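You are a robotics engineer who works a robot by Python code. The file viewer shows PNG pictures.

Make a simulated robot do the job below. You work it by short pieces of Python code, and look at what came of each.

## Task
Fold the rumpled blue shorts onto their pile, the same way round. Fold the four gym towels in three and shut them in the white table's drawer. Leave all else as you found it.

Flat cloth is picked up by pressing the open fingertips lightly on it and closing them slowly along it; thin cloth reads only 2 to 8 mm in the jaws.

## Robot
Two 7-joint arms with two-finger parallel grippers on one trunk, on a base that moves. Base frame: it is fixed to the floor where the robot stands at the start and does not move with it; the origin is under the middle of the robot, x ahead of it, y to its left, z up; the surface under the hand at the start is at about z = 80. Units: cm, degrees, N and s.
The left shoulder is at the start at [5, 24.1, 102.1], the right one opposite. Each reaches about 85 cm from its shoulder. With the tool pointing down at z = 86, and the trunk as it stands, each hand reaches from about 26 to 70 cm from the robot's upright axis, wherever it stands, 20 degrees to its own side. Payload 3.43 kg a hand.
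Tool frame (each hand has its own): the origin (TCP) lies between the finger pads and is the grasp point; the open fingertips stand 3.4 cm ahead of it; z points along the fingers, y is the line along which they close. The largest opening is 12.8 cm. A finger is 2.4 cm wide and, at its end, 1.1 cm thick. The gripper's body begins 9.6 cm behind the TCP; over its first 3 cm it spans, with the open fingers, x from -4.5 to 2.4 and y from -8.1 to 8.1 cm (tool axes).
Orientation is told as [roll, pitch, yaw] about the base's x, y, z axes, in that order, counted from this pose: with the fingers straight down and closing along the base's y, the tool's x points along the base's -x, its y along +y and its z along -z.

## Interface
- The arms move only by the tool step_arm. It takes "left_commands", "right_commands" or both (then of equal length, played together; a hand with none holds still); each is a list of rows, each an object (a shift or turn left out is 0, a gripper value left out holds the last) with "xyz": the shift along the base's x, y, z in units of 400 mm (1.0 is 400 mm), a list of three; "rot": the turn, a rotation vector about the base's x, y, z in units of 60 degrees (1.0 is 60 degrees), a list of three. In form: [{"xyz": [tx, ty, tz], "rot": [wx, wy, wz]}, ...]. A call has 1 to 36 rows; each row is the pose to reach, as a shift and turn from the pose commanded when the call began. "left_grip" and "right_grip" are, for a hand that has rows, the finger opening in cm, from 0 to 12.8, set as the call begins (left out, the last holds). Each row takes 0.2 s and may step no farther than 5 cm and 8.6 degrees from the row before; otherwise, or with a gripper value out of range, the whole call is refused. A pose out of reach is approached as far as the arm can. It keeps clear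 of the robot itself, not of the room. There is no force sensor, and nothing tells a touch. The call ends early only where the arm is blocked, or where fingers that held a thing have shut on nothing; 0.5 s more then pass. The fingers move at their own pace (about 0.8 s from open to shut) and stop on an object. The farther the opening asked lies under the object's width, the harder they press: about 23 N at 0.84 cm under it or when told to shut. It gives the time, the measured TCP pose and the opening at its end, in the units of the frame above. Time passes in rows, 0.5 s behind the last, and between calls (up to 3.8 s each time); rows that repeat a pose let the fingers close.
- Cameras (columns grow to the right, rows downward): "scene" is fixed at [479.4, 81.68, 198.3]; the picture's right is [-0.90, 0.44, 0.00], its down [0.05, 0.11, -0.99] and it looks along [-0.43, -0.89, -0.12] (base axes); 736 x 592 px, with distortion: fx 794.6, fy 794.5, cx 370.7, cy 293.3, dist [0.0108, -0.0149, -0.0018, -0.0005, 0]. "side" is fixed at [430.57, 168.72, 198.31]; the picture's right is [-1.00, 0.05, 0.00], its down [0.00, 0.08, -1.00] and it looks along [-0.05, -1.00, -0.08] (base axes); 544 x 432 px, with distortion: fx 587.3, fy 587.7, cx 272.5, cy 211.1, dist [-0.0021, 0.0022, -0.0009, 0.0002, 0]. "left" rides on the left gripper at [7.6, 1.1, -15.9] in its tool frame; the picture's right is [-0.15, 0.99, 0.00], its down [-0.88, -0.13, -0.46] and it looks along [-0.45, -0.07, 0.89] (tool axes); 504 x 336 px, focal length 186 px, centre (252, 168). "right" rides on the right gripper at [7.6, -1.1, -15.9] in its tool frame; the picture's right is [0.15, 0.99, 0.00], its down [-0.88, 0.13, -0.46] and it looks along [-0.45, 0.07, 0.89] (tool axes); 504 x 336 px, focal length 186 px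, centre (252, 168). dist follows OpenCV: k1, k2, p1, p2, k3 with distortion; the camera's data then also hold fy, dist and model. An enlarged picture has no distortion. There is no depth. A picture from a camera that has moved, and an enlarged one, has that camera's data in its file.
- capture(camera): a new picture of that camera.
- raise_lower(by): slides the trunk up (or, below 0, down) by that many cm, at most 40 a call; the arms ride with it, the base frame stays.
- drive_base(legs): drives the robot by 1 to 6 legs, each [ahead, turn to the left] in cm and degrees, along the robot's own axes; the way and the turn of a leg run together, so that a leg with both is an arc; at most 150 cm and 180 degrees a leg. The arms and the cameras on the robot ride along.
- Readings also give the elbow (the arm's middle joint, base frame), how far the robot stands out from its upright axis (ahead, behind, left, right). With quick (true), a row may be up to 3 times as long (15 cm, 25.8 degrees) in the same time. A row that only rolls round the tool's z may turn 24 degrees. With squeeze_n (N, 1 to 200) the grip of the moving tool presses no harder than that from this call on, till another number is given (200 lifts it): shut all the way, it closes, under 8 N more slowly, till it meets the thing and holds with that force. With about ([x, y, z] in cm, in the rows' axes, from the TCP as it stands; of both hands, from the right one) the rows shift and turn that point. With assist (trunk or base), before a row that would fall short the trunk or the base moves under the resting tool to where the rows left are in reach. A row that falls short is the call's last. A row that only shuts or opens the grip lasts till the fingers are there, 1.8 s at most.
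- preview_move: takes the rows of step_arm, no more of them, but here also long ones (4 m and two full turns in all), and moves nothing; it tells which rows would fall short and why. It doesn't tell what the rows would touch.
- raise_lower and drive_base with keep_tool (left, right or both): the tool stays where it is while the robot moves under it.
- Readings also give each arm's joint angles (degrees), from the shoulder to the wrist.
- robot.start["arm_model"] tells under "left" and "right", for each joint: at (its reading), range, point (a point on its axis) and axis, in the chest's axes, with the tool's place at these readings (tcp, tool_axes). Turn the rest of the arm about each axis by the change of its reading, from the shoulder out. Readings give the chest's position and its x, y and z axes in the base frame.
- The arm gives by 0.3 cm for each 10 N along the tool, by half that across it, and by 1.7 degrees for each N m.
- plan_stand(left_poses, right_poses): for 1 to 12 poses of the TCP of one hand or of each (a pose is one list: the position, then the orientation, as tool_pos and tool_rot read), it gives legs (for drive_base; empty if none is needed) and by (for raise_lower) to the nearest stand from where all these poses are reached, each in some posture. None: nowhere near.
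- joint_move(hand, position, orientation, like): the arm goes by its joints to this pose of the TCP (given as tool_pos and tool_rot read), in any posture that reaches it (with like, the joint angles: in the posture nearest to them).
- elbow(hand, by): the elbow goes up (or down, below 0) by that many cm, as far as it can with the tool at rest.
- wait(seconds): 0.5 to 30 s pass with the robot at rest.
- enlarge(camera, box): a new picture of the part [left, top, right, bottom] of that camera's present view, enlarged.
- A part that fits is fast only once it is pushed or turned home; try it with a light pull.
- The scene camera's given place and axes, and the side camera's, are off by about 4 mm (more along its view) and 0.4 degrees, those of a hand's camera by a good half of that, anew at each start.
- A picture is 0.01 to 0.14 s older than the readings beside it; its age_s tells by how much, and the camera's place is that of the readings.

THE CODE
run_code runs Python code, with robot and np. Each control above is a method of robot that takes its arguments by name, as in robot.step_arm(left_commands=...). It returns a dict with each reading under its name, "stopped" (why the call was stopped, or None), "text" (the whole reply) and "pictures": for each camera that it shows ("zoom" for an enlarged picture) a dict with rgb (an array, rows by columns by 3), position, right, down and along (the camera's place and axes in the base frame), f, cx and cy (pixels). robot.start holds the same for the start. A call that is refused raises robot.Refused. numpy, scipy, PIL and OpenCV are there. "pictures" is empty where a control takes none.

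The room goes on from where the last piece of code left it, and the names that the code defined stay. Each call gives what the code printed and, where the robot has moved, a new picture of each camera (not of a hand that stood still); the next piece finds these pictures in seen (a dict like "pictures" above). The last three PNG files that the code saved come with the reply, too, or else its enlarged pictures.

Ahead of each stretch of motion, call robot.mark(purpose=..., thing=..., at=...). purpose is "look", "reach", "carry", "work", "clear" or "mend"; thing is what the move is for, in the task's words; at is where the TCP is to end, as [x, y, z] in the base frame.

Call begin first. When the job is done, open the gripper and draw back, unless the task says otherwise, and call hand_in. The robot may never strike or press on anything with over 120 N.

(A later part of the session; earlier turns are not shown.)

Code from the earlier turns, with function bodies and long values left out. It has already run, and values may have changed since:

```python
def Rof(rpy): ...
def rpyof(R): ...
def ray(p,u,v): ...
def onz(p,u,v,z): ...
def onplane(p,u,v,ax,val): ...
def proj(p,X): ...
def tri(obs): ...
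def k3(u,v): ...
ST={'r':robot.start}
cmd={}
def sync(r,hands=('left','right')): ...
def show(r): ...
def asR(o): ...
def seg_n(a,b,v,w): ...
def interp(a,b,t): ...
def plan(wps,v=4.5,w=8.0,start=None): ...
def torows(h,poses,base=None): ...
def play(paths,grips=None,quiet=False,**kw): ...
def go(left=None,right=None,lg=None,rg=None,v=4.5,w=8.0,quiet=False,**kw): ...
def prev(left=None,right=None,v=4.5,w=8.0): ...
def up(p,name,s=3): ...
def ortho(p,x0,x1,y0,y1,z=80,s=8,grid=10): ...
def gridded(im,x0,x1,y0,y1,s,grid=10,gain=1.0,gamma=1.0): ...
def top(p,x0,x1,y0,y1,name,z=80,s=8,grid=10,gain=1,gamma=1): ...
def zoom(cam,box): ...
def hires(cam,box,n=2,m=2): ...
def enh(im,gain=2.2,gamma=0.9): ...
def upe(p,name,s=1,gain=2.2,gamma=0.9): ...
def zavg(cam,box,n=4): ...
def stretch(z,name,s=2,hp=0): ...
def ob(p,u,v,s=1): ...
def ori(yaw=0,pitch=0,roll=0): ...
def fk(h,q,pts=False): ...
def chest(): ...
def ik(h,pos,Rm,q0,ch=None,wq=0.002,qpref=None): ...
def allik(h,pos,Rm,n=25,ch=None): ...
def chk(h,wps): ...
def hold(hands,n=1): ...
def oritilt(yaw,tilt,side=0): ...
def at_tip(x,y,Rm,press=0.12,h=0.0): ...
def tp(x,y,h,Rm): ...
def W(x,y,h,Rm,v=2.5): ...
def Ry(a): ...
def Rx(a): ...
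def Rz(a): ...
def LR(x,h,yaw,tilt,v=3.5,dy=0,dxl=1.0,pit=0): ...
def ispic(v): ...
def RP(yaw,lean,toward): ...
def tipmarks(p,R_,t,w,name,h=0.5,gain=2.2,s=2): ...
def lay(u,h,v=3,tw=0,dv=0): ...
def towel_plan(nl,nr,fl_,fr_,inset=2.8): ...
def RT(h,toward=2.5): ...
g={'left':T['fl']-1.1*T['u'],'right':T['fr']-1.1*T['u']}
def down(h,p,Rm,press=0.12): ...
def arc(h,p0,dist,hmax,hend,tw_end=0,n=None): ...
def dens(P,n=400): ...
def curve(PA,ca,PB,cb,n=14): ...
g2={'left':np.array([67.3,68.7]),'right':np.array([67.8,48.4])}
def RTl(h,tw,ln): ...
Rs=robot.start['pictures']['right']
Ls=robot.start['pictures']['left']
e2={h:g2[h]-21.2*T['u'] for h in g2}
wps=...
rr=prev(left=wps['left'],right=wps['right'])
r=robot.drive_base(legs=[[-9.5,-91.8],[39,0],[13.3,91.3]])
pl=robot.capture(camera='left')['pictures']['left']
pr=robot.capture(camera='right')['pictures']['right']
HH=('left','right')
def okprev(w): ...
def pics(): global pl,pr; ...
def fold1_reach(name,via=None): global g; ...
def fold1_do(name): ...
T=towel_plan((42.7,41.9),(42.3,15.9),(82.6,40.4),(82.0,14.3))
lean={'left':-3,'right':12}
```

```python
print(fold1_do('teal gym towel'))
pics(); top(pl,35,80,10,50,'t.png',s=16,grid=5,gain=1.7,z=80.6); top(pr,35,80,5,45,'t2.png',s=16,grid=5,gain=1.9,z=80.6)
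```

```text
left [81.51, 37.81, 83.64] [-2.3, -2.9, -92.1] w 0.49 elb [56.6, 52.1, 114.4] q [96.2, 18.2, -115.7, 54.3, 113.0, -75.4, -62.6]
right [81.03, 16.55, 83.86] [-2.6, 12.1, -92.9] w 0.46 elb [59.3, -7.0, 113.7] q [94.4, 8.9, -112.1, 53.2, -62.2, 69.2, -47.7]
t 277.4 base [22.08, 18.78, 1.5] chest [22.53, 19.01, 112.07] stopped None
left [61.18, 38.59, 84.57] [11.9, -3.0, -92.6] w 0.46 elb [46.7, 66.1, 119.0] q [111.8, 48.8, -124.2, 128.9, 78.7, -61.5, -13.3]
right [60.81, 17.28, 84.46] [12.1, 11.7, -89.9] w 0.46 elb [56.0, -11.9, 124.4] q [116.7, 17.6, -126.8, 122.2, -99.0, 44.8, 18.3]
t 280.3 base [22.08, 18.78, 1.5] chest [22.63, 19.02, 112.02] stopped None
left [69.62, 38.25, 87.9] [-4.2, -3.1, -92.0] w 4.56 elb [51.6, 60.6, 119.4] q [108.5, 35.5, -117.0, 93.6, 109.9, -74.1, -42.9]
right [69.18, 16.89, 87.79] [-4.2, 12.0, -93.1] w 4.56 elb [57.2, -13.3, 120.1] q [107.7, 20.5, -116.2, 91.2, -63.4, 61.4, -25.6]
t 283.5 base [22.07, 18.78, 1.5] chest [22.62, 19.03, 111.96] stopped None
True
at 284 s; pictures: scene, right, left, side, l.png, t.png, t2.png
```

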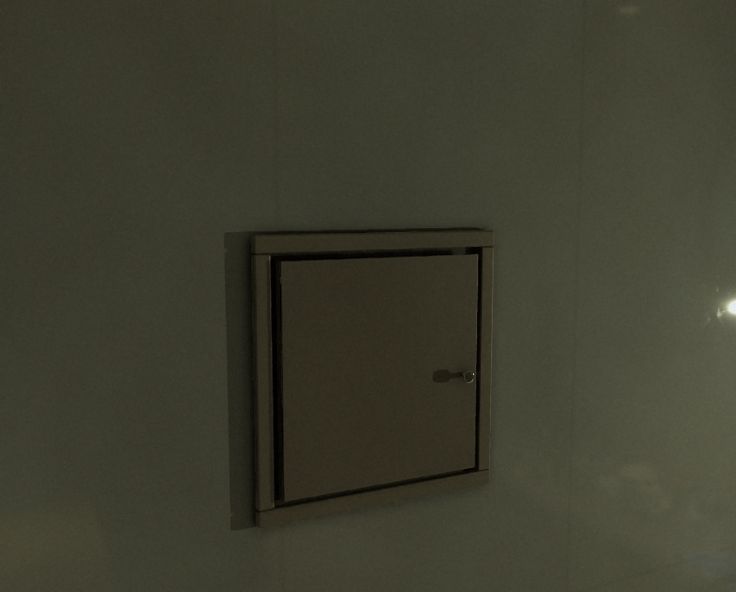

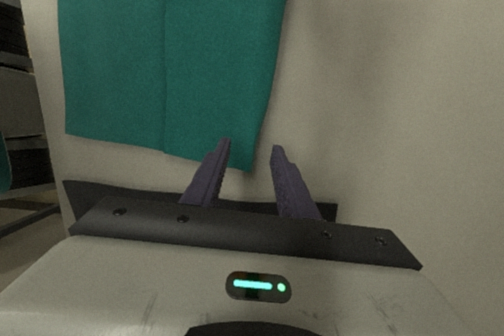

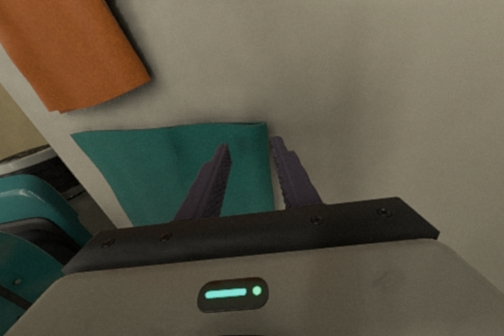

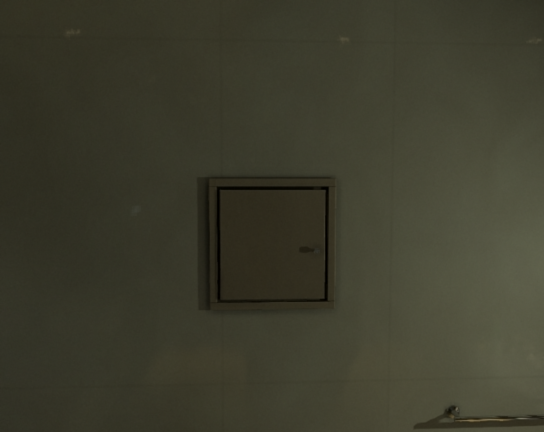

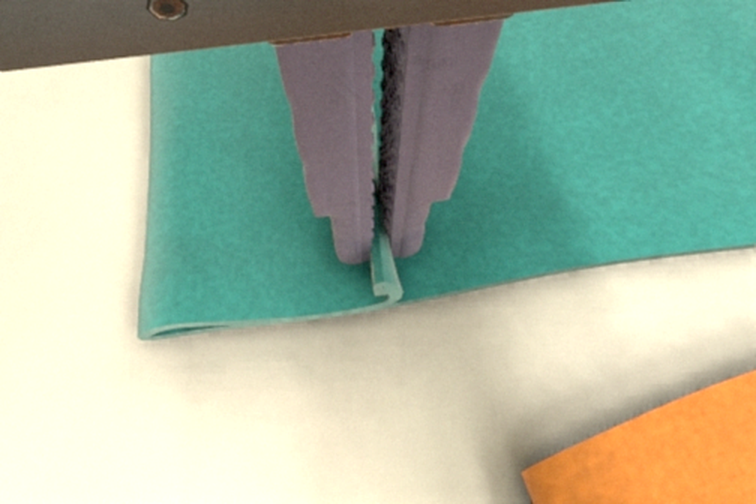

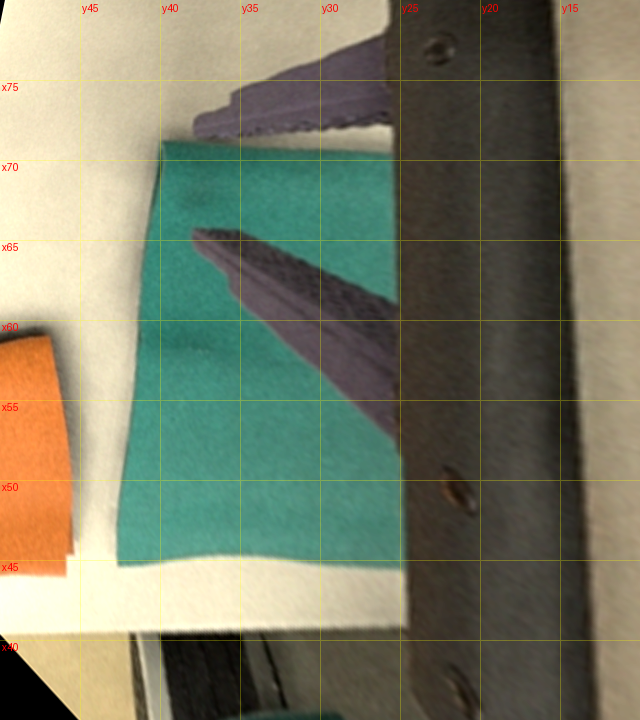

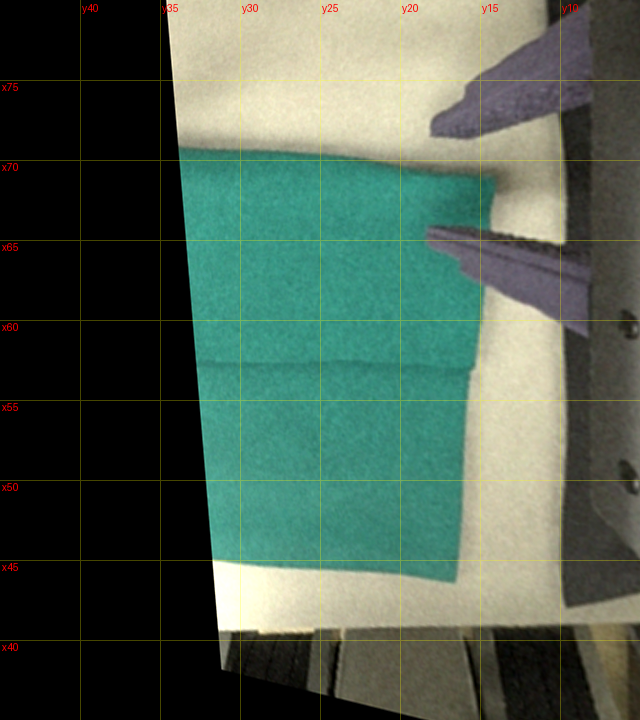

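```python
def fold2(name,endlean,tws=(0,5,10,15,20,25),after=None):
    global g2,e2
    g2={'left':T['fl']-1.4*T['u'],'right':T['fr']-1.4*T['u']}
    e2={'left':T['nl']+2.6*T['u'],'right':T['nr']+2.6*T['u']}
    dn0={h:[W(*g2[h],2.5,RT(h,6),2.5),(at_tip(*g2[h],RT(h,6))+[0,0,0.2],RT(h,6),1.5)] for h in HH}
    for tw in tws:
        path={h:[W(*(g2[h]+a*(e2[h]-g2[h])),b,RP(T['yaw'],lean[h]+(endlean[h]-lean[h])*a,t_),vv) for a,b,t_,vv in
              ((0.025,2,5,2.2),(0.14,6,3,3),(0.31,8.6,1+tw*.1,3),(0.47,9.3,tw*.25,3),(0.64,7.7,tw*.5,3),(0.83,4.8,tw*.8,3),(1,2.0,tw,2.2))] for h in HH}
        if okprev({h:dn0[h]+path[h] for h in HH}): break
    else: return False
    print('tw',tw)
    go(left=dn0['left'],right=dn0['right'])
    if ST['bad']: return False
    r=play(hold(HH,1),{'left':0,'right':0},squeeze_n=30)
    if min(r['left_width'],r['right_width'])<0.4: print('thin grip'); return False
    robot.mark(purpose='work',thing=name,at=list(path['left'][-1][0]))
    go(left=path['left'],right=path['right'],squeeze_n=200)
    return not ST['bad']
T=towel_plan((44.7,42.6),(43.8,16.5),(71.2,39.9),(69.0,14.2)); print(T)
print(fold2('teal gym towel',{'left':4,'right':8}))
pics(); upe(zavg('left',[130,70,370,215],2),'l.png',2,2.0,0.8); top(pr,35,80,5,45,'t2.png',s=16,grid=5,gain=1.9,z=80.6)
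```

```text
{'u': array([ 1. , -0.1]), 'v': array([0.1, 1. ]), 'L': np.float64(25.97060838717491), 'yaw': np.float64(-5.523998346658957), 'nl': array([44.43, 39.81]), 'nr': array([44.07, 19.29]), 'fl': array([70.93, 37.11]), 'fr': array([69.27, 16.99])}
left hand would fall short: row 16, 17 (row 16: joint 4 at its end (1 is at the shoulder); short by 0.8 cm and 0.0 degrees; the last pose is in reach with the trunk moved by 10.0 cm; with assist the robot looks for a place from which the rows are in reach)
every row is in reach
tw 5
left [69.9, 37.37, 83.72] [-5.9, -2.8, -95.2] w 4.6 elb [53.19, 59.0, 117.2] q [102.7, 32.1, -117.7, 89.5, 108.2, -71.9, -46.5]
right [68.17, 16.43, 83.88] [-6.1, 12.1, -96.7] w 4.56 elb [57.6, -13.4, 118.6] q [104.6, 20.7, -119.5, 92.4, -65.0, 56.4, -22.3]
t 284.6 base [22.07, 18.78, 1.5] chest [22.57, 19.02, 112.12] stopped None
left [69.87, 37.32, 83.87] [-6.2, -2.9, -95.3] w 0.8 elb [53.19, 59.0, 117.2] q [102.7, 31.9, -117.5, 89.2, 108.6, -72.3, -46.8]
right [68.13, 16.52, 84.01] [-6.3, 12.0, -96.9] w 0.99 elb [57.6, -13.3, 118.5] q [104.4, 20.5, -119.1, 92.1, -65.0, 57.0, -22.2]
t 287.2 base [22.07, 18.78, 1.5] chest [22.53, 19.0, 112.13] stopped None
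left [47.23, 39.3, 85.4] [-4.7, 3.7, -95.6] w 0.65 elb [47.2, 65.1, 120.9] q [115.7, 46.1, -125.1, 143.3, 92.7, -70.7, -6.7]
right [46.91, 18.67, 85.42] [-4.8, 8.2, -96.4] w 0.95 elb [55.6, -7.8, 126.8] q [120.5, 10.1, -121.4, 131.7, -80.4, 42.8, 27.4]
t 290.5 base [22.08, 18.78, 1.5] chest [22.64, 19.03, 112.05] stopped None
True
at 290 s; pictures: scene, right, left, side, l.png, t2.png
```

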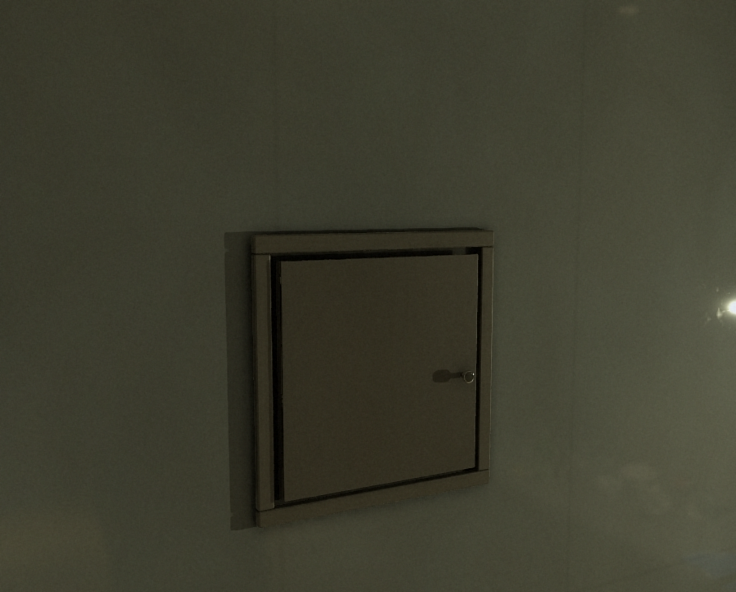

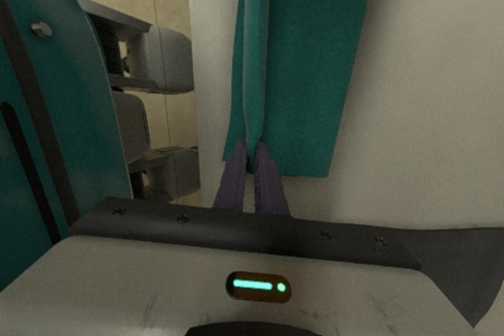

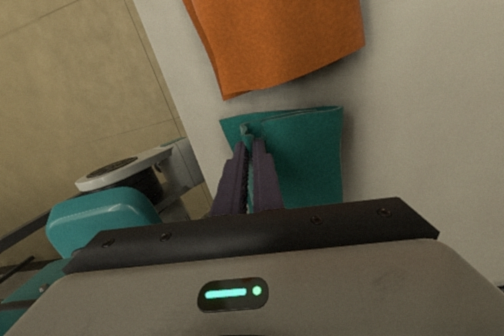

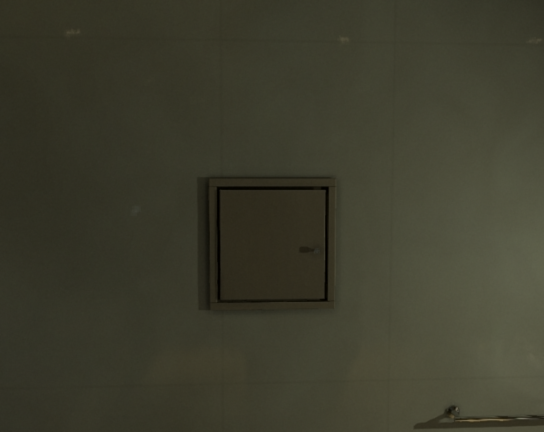

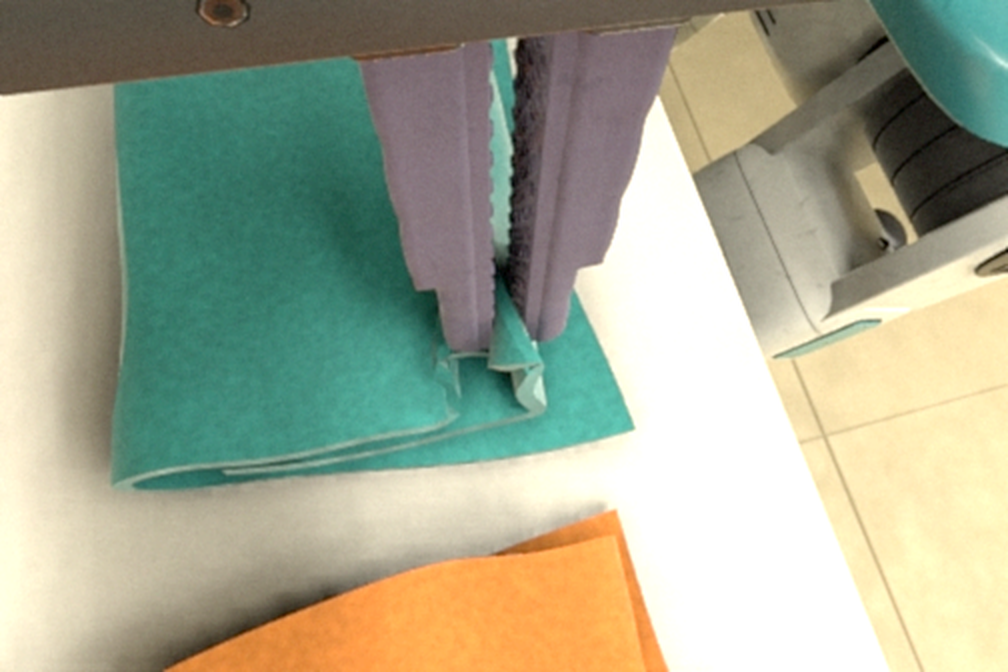

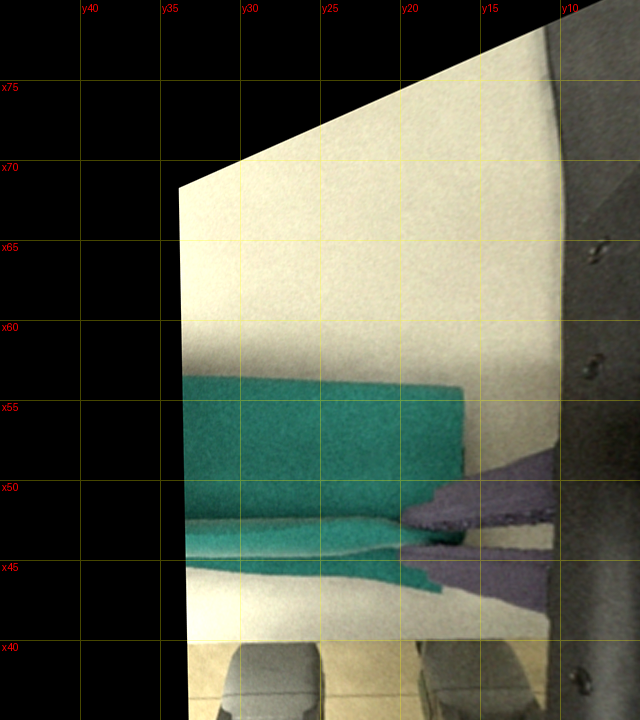

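```python
robot.mark(purpose='clear',thing='teal gym towel',at=[58,30,98])
def rel2(h): return [(cmd[h][0],None),(cmd[h][0]+[0,0,0.45],None,0.15),(cmd[h][0]+[0,0,4.5],None,2)]
wps={h:rel2(h) for h in HH}
wps['left']+=[W(54,36,12,RP(-2,0,3),4),W(60,27,17,RP(0,-10,2),4)]; wps['right']+=[W(54,15,12,RP(-2,8,3),4),W(60,5,17,RP(0,5,2),4)]
if okprev(wps): r=go(left=wps['left'],right=wps['right'],lg=4.2,rg=4.2)
pics(); top(pl,35,80,5,50,'t.png',s=16,grid=5,gain=1.9,z=80.8); upe(zavg('left',[100,0,340,160],2),'l.png',2,2.0,0.8); top(pr,35,90,-25,35,'t2.png',s=14,grid=5,gain=1.9,z=80.3)
```

```text
every row is in reach
left [60.14, 27.63, 100.36] [-2.4, -9.8, -89.7] w 4.26 elb [49.5, 59.3, 126.1] q [122.6, 33.1, -105.9, 110.8, 121.9, -75.2, -20.2]
right [60.15, 4.7, 100.37] [-2.0, 5.2, -90.1] w 4.14 elb [47.8, -24.3, 126.5] q [129.6, 43.5, -113.3, 116.5, -58.6, 79.2, -23.3]
t 294.2 base [22.08, 18.78, 1.5] chest [22.64, 19.03, 111.98] stopped None
at 294 s; pictures: scene, right, left, side, t.png, l.png, t2.png
```

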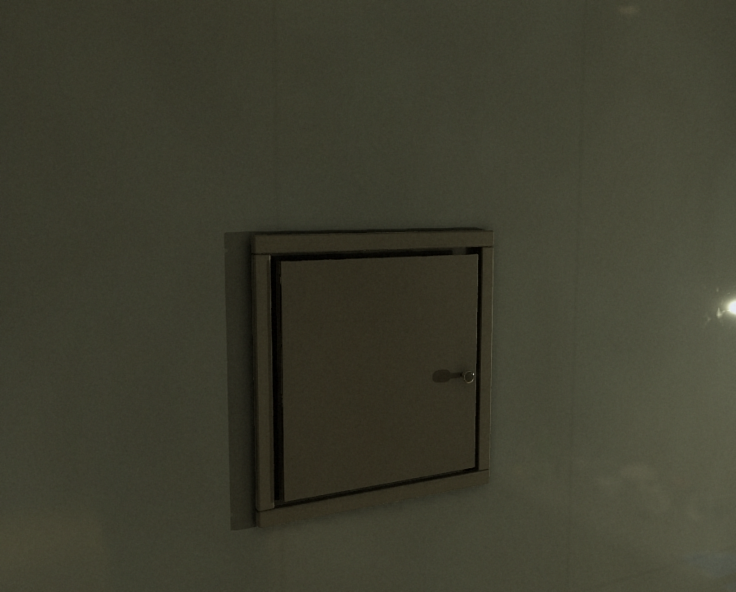

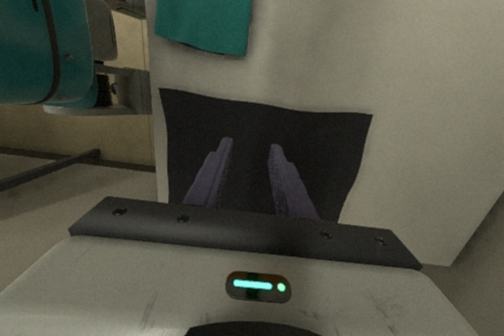

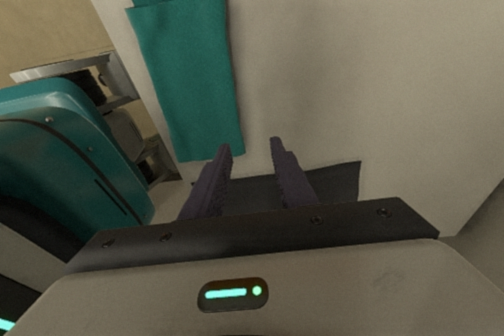

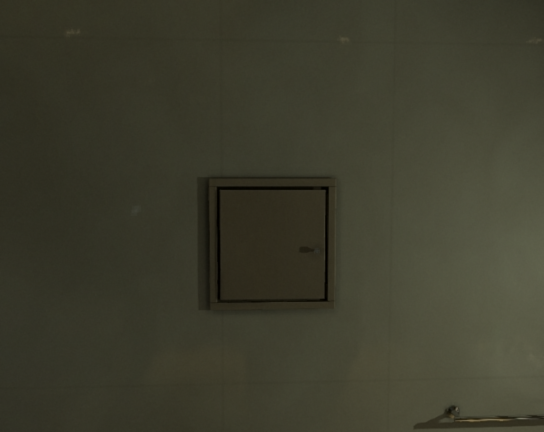

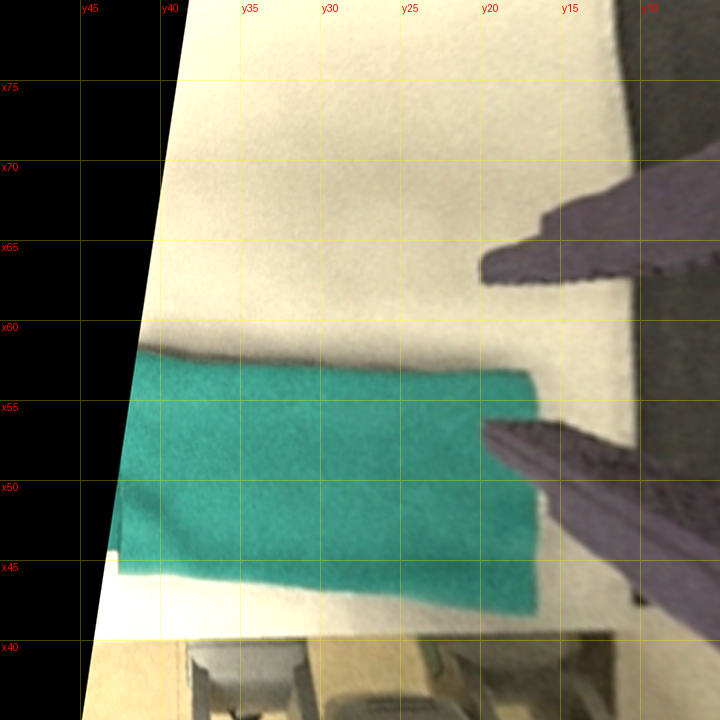

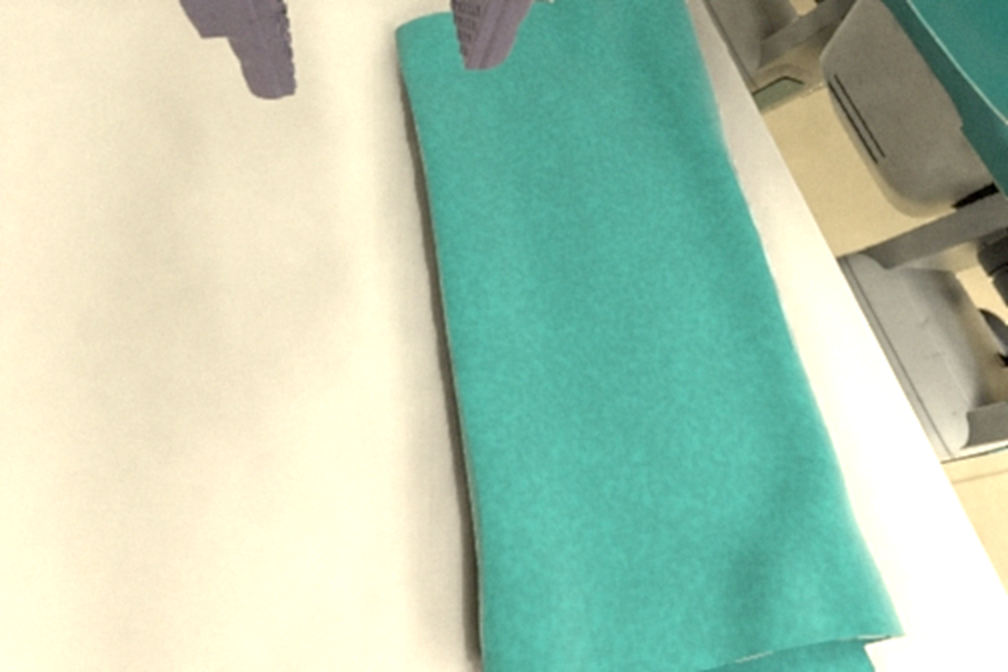

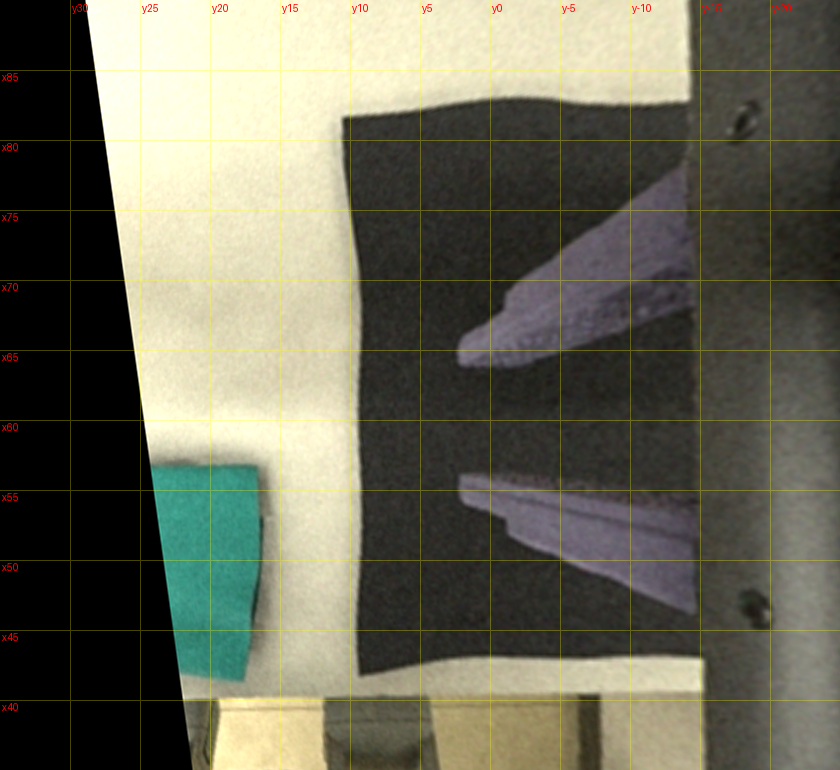

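```python
T=towel_plan((42.0,9.5),(43.0,-16.6),(81.8,10.6),(82.7,-15.5)); print(T)
lean={'left':-24,'right':-5}
if fold1_reach('black gym towel'):
    upe(zavg('left',[170,70,350,190],2),'l.png',1.5,2.2,0.7); upe(zavg('right',[160,70,340,190],2),'r.png',1.5,2.2,0.7)
    a1={h:arc(h,g[h],19.5,8.0,1.2,-12) for h in g}
    chk('right',a1['right']); print(ST['r']['stands out'])
```

```text
{'u': array([1.  , 0.03]), 'v': array([-0.03,  1.  ]), 'L': np.float64(39.76521721303682), 'yaw': np.float64(1.5851390374151497), 'nl': array([42.08,  6.7 ]), 'nr': array([ 42.92, -13.8 ]), 'fl': array([81.88,  7.8 ]), 'fr': array([ 82.62, -12.7 ])}
every row is in reach
left [80.83, 9.2, 83.66] [-2.7, -24.1, -87.3] w 4.22 elb [56.9, 35.4, 109.4] q [85.7, -12.8, -102.4, 26.8, 120.0, -68.5, -55.9]
right [81.62, -12.42, 83.65] [-2.5, -4.9, -88.2] w 4.18 elb [55.4, -19.7, 115.8] q [100.2, 33.3, -122.4, 60.2, -72.2, 75.9, -68.0]
t 296.8 base [22.07, 18.78, 1.5] chest [22.56, 19.05, 112.09] stopped None
right [ 81.05 -12.45  85.14] [ 103.   35. -123.   64.  -73.   77.  -66.] 0.0 [ 55. -20. 117.]
right [ 78.2  -12.53  88.35] [ 110.   42. -123.   77.  -75.   77.  -60.] 0.0 [ 52. -24. 119.]
right [ 74.34 -12.63  90.74] [ 116.   49. -124.   92.  -79.   77.  -53.] 0.0 [ 49. -27. 121.]
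right [ 70.47 -12.74  91.37] [ 121.   57. -125.  105.  -84.   77.  -47.] 0.0 [ 45. -29. 120.]
right [ 66.61 -12.85  89.59] [ 122.   64. -127.  117.  -91.   76.  -40.] 0.0 [ 42. -32. 119.]
right [ 63.35 -12.94  86.69] [ 121.   70. -130.  126. -100.   74.  -34.] 0.0 [ 40. -33. 117.]
right [ 61.32 -12.99  84.51] [ 119.   74. -132.  131. -107.   72.  -31.] 0.0 [ 39. -34. 116.]
[65.0, 28.0, 30.0, 47.0]
at 297 s; pictures: scene, right, left, side, l.png, r.png
```

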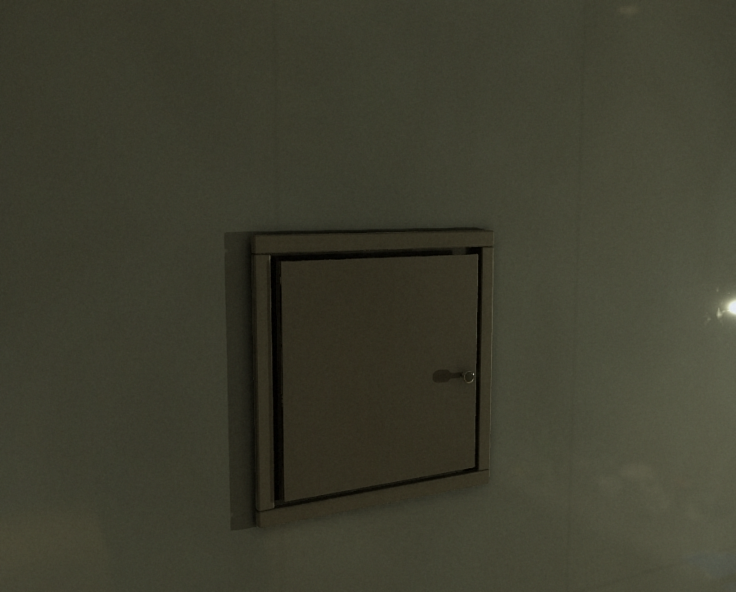

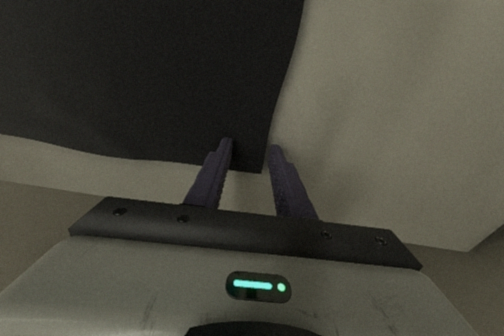

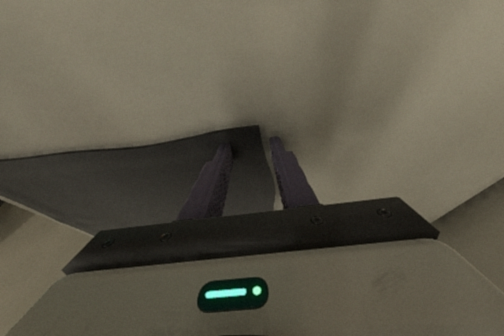

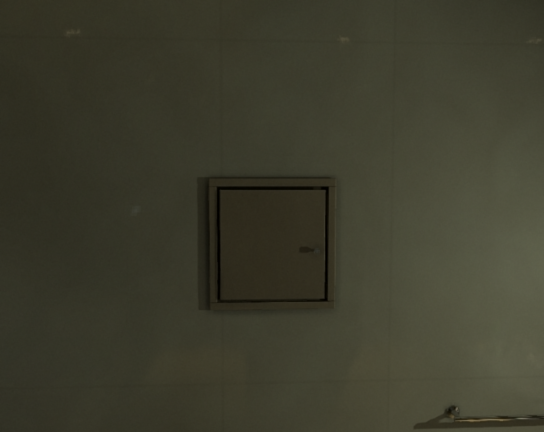

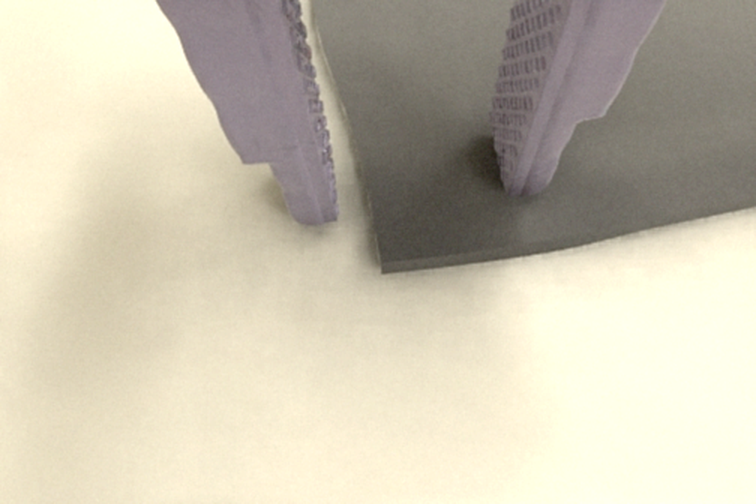

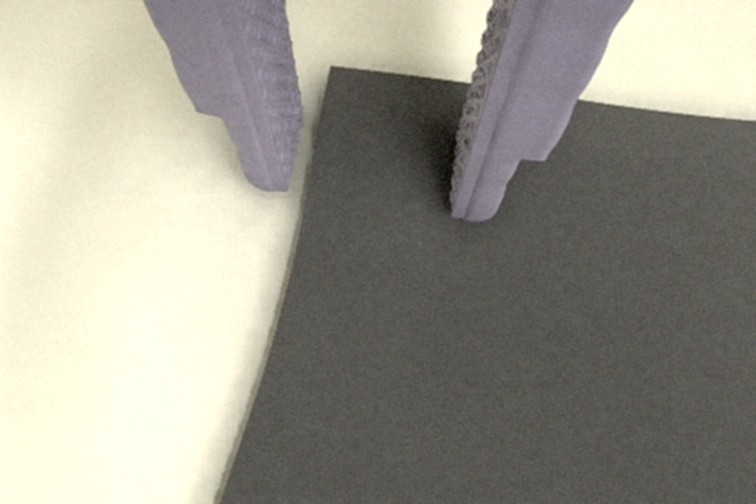

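```python
def arc2(h,p0,dist,hmax,hend,tw_end,ln_end):
    pts=[(0.03,0.22),(0.17,0.62),(0.36,0.92),(0.55,1.0),(0.74,0.78),(0.90,0.42),(1.0,0)]
    return [W(*(p0-a*dist*T['u']),max(b*hmax,hend),RP(T['yaw'],lean[h]+(ln_end-lean[h])*min(1,a*1.5),2.5+(tw_end-2.5)*a),3.2 if a<1 else 2.2) for a,b in pts]
a1={'left':arc2('left',g['left'],19.5,8,1.3,-6,-24),'right':arc2('right',g['right'],19.5,8,1.3,-4,-20)}
chk('right',a1['right'])
if okprev(a1):
    r=play(hold(HH,1),{'left':0,'right':0},squeeze_n=30)
    if min(r['left_width'],r['right_width'])>0.25:
        robot.mark(purpose='work',thing='black gym towel',at=list(a1['left'][-1][0]))
        r=go(left=a1['left'],right=a1['right'],squeeze_n=200); print(r['stands out'])
upe(zavg('left',[130,70,370,215],2),'l.png',1.5,2.4,0.7); upe(zavg('right',[110,0,400,200],2),'r.png',1.5,2.4,0.7)
```

```text
right [ 81.06 -12.41  85.14] [ 103.   34. -123.   63.  -73.   77.  -66.] 0.0 [ 55. -20. 117.]
right [ 78.28 -12.3   88.32] [ 110.   38. -124.   76.  -76.   79.  -59.] 0.0 [ 53. -22. 120.]
right [ 74.49 -12.16  90.67] [ 116.   42. -126.   89.  -80.   82.  -50.] 0.0 [ 51. -24. 122.]
right [ 70.71 -12.01  91.24] [ 120.   45. -128.  101.  -84.   84.  -41.] 0.0 [ 49. -25. 123.]
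right [ 66.94 -11.97  89.43] [ 121.   47. -131.  112.  -89.   83.  -32.] 0.0 [ 49. -26. 123.]
right [ 63.76 -12.06  86.55] [ 120.   50. -133.  120.  -95.   81.  -25.] 0.0 [ 48. -27. 121.]
right [ 61.78 -12.11  84.49] [ 118.   52. -135.  124.  -99.   79.  -20.] 0.0 [ 48. -28. 120.]
every row is in reach
left [80.77, 9.1, 83.73] [-2.7, -24.1, -87.5] w 0.46 elb [56.8, 35.3, 109.4] q [85.8, -13.0, -102.3, 26.5, 119.9, -68.8, -56.2]
right [81.65, -12.36, 83.73] [-2.3, -5.0, -88.2] w 0.49 elb [55.4, -19.7, 115.8] q [100.2, 33.3, -122.4, 60.2, -72.3, 75.9, -67.8]
t 299.4 base [22.07, 18.78, 1.5] chest [22.53, 19.05, 112.06] stopped None
left [60.93, 8.61, 84.46] [6.5, -23.9, -90.9] w 0.46 elb [56.6, 43.8, 121.4] q [109.1, 2.6, -120.3, 103.8, 93.1, -34.6, 8.4]
right [61.82, -12.08, 84.53] [4.2, -19.8, -89.8] w 0.46 elb [47.2, -29.0, 117.6] q [110.2, 55.6, -125.2, 124.1, -102.3, 85.5, -21.5]
t 302.5 base [22.08, 18.78, 1.5] chest [22.64, 19.04, 112.15] stopped None
[44.0, 28.0, 30.0, 56.0]
at 302 s; pictures: scene, right, left, side, l.png, r.png
```

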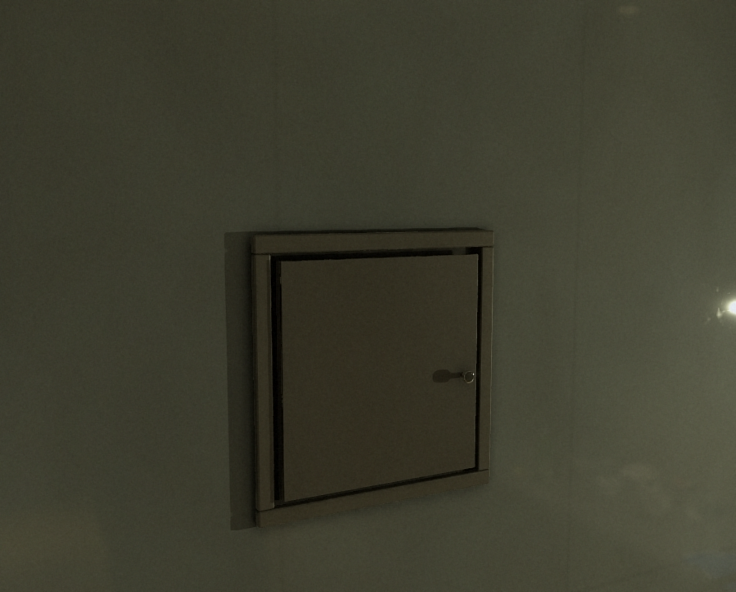

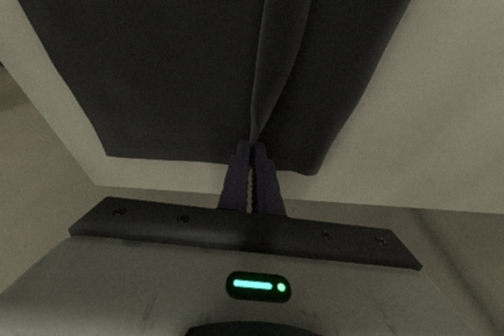

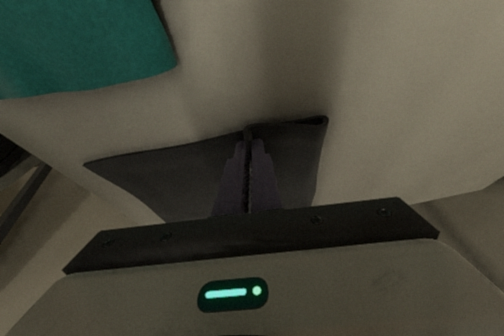

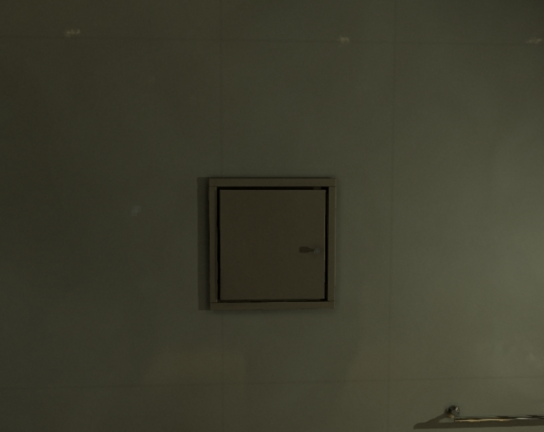

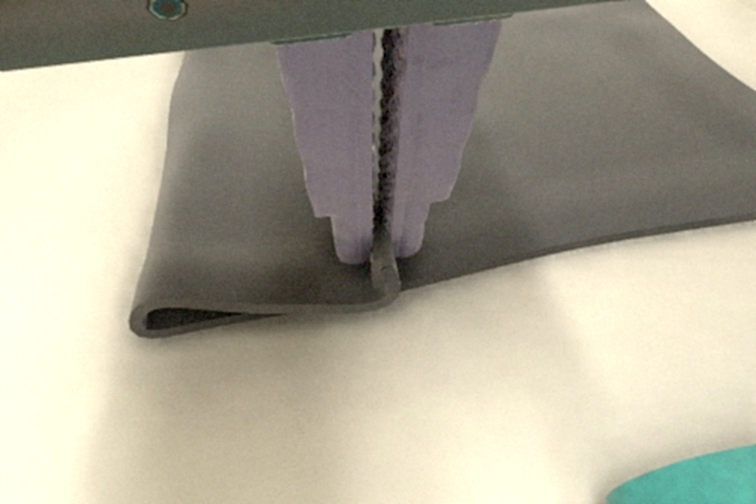

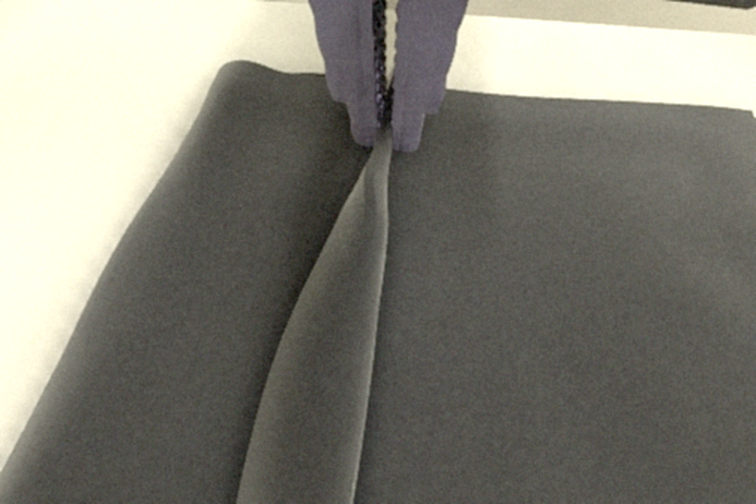

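```python
lean={'left':-22,'right':-19}
e1={h:g[h]-19.5*T['u'] for h in g}; gg={h:g[h]-12*T['u'] for h in g}
robot.mark(purpose='reach',thing='black gym towel',at=[gg['left'][0],gg['left'][1],83.6])
wps={h:[(cmd[h][0],None),(cmd[h][0]+[-0.3,0,0.3],None,0.15),W(*(e1[h]-1.8*T['u']),3,RT(h,-4),1.5),W(*(e1[h]-1*T['u']),5.5,RT(h,-3),2.5),W(*(e1[h]+3*T['u']),7,RT(h,0),3),W(*gg[h],5,RT(h,4),3)] for h in g}
if okprev(wps): r=go(left=wps['left'],right=wps['right'],lg=4.6,rg=4.6)
pics(); top(pl,35,80,-22,18,'t.png',s=16,grid=5,gain=2.2,gamma=0.7,z=80.6); top(pr,35,80,-22,18,'t2.png',s=16,grid=5,gain=2.2,gamma=0.7,z=80.6)
```

```text
every row is in reach
left [68.94, 8.77, 88.11] [-4.2, -22.1, -86.9] w 4.56 elb [57.6, 44.1, 116.8] q [100.0, 3.3, -108.0, 76.7, 117.2, -56.7, -24.8]
right [69.76, -11.93, 88.16] [-4.2, -18.9, -87.2] w 4.6 elb [51.1, -25.0, 119.0] q [110.0, 45.0, -120.3, 98.7, -87.5, 89.5, -40.8]
t 305.9 base [22.07, 18.78, 1.5] chest [22.65, 19.03, 112.04] stopped None
at 306 s; pictures: scene, right, left, side, t.png, t2.png
```

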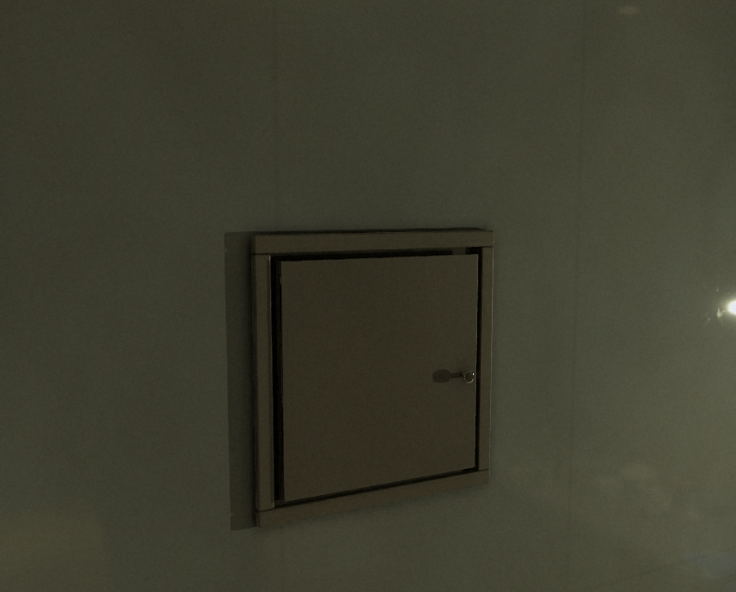

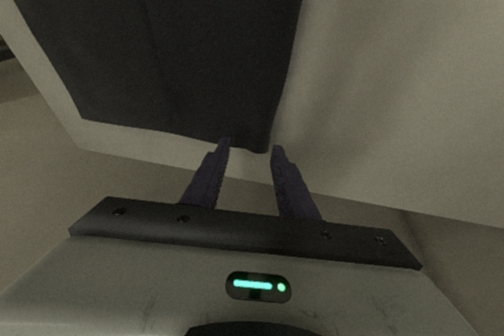

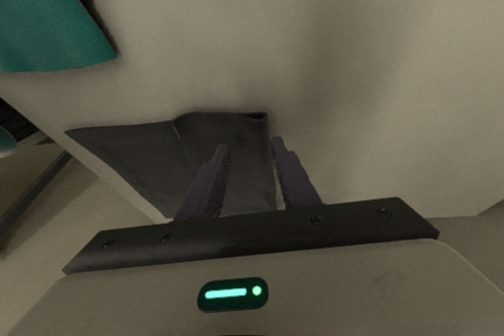

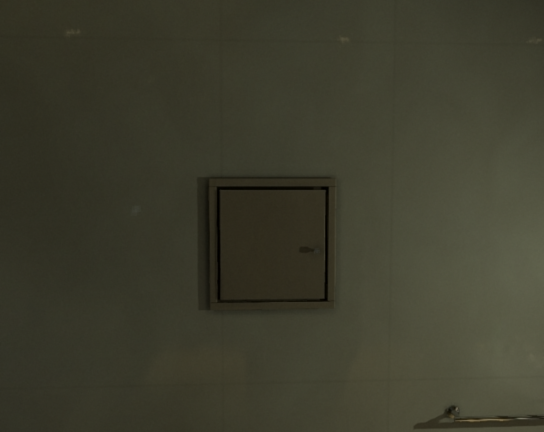

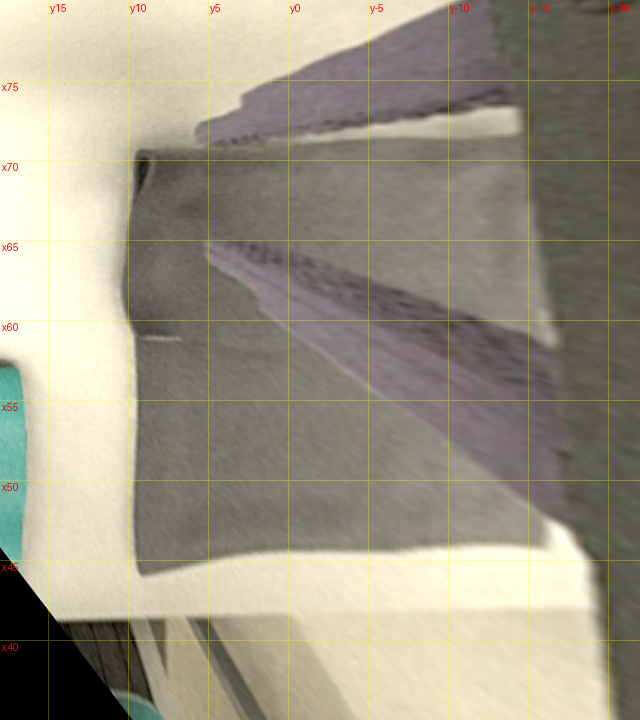

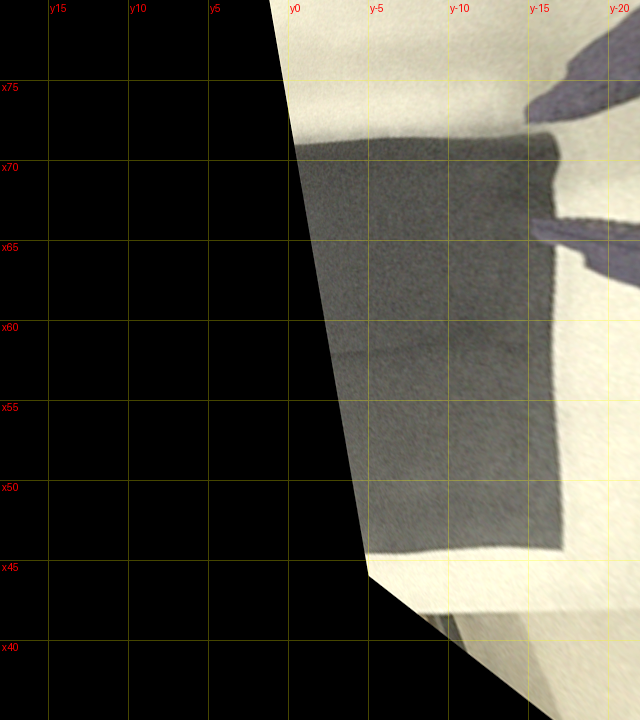

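```python
T=towel_plan((45.0,9.5),(45.9,-16.9),(70.7,9.6),(71.4,-16.3)); print(T)
# nl/nr carry +0.5 so the fold lands flush
gq=T['fr']-1.4*T['u']; eq=T['nr']+2.6*T['u']
chk('right',[W(*gq,0.5,RT('right',6)),W(*(gq+eq)/2,9,RP(1,-21,4)),W(*eq,2,RP(1,-22,12))])
print(fold2('black gym towel',{'left':-22,'right':-22},tws=(12,16,20,25))); print(ST['r']['stands out'])
pics(); upe(zavg('left',[130,70,370,215],2),'l.png',2,2.4,0.7); top(pr,35,80,-22,18,'t2.png',s=16,grid=5,gain=2.2,gamma=0.7,z=80.6)
```

```text
{'u': array([1.  , 0.01]), 'v': array([-0.01,  1.  ]), 'L': np.float64(25.602392466330183), 'yaw': np.float64(0.7832919336100942), 'nl': array([45.04,  6.7 ]), 'nr': array([ 45.86, -14.1 ]), 'fl': array([70.74,  6.8 ]), 'fr': array([ 71.36, -13.5 ])}
right [ 70.28 -12.41  83.7 ] [ 104.   43. -122.   94.  -89.   86.  -42.] 0.0 [ 52. -24. 117.]
right [ 59.41 -12.57  92.17] [ 119.   57. -120.  123.  -86.   98.  -28.] 0.0 [ 46. -29. 120.]
right [ 49.09 -12.78  85.08] [ 111.   61. -127.  138.  -92.   95.  -18.] 0.0 [ 45. -31. 117.]
every row is in reach
tw 12
left [69.63, 8.11, 83.79] [-6.5, -22.0, -86.9] w 4.56 elb [57.9, 42.3, 113.6] q [94.3, 0.0, -109.5, 69.2, 118.4, -56.5, -30.4]
right [70.27, -12.35, 83.89] [-6.1, -19.2, -87.2] w 4.56 elb [52.3, -24.1, 116.9] q [104.3, 42.9, -121.4, 94.1, -89.2, 86.4, -41.7]
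t 307.2 base [22.07, 18.78, 1.5] chest [22.56, 19.06, 111.95] stopped None
left [69.57, 8.0, 84.06] [-6.6, -22.2, -86.8] w 0.84 elb [57.9, 42.3, 113.7] q [94.4, 0.0, -109.2, 69.1, 118.5, -56.7, -30.4]
right [70.27, -12.23, 84.06] [-6.2, -18.8, -87.2] w 0.84 elb [52.3, -24.1, 116.9] q [104.4, 43.0, -121.1, 93.9, -88.8, 86.4, -42.0]
t 308.7 base [22.07, 18.78, 1.5] chest [22.5, 19.09, 111.94] stopped None
left [48.27, 8.03, 85.15] [-13.0, -21.8, -84.6] w 0.61 elb [56.8, 43.4, 120.4] q [107.1, 1.8, -114.6, 112.4, 107.3, -37.5, 9.9]
right [49.1, -12.7, 85.15] [-12.8, -21.4, -84.4] w 0.49 elb [45.0, -30.7, 117.0] q [111.3, 60.8, -127.1, 137.7, -91.3, 94.4, -17.4]
t 312.0 base [22.08, 18.78, 1.5] chest [22.63, 19.03, 112.09] stopped None
True
[41.0, 28.0, 30.0, 57.0]
at 312 s; pictures: scene, right, left, side, l.png, t2.png
```

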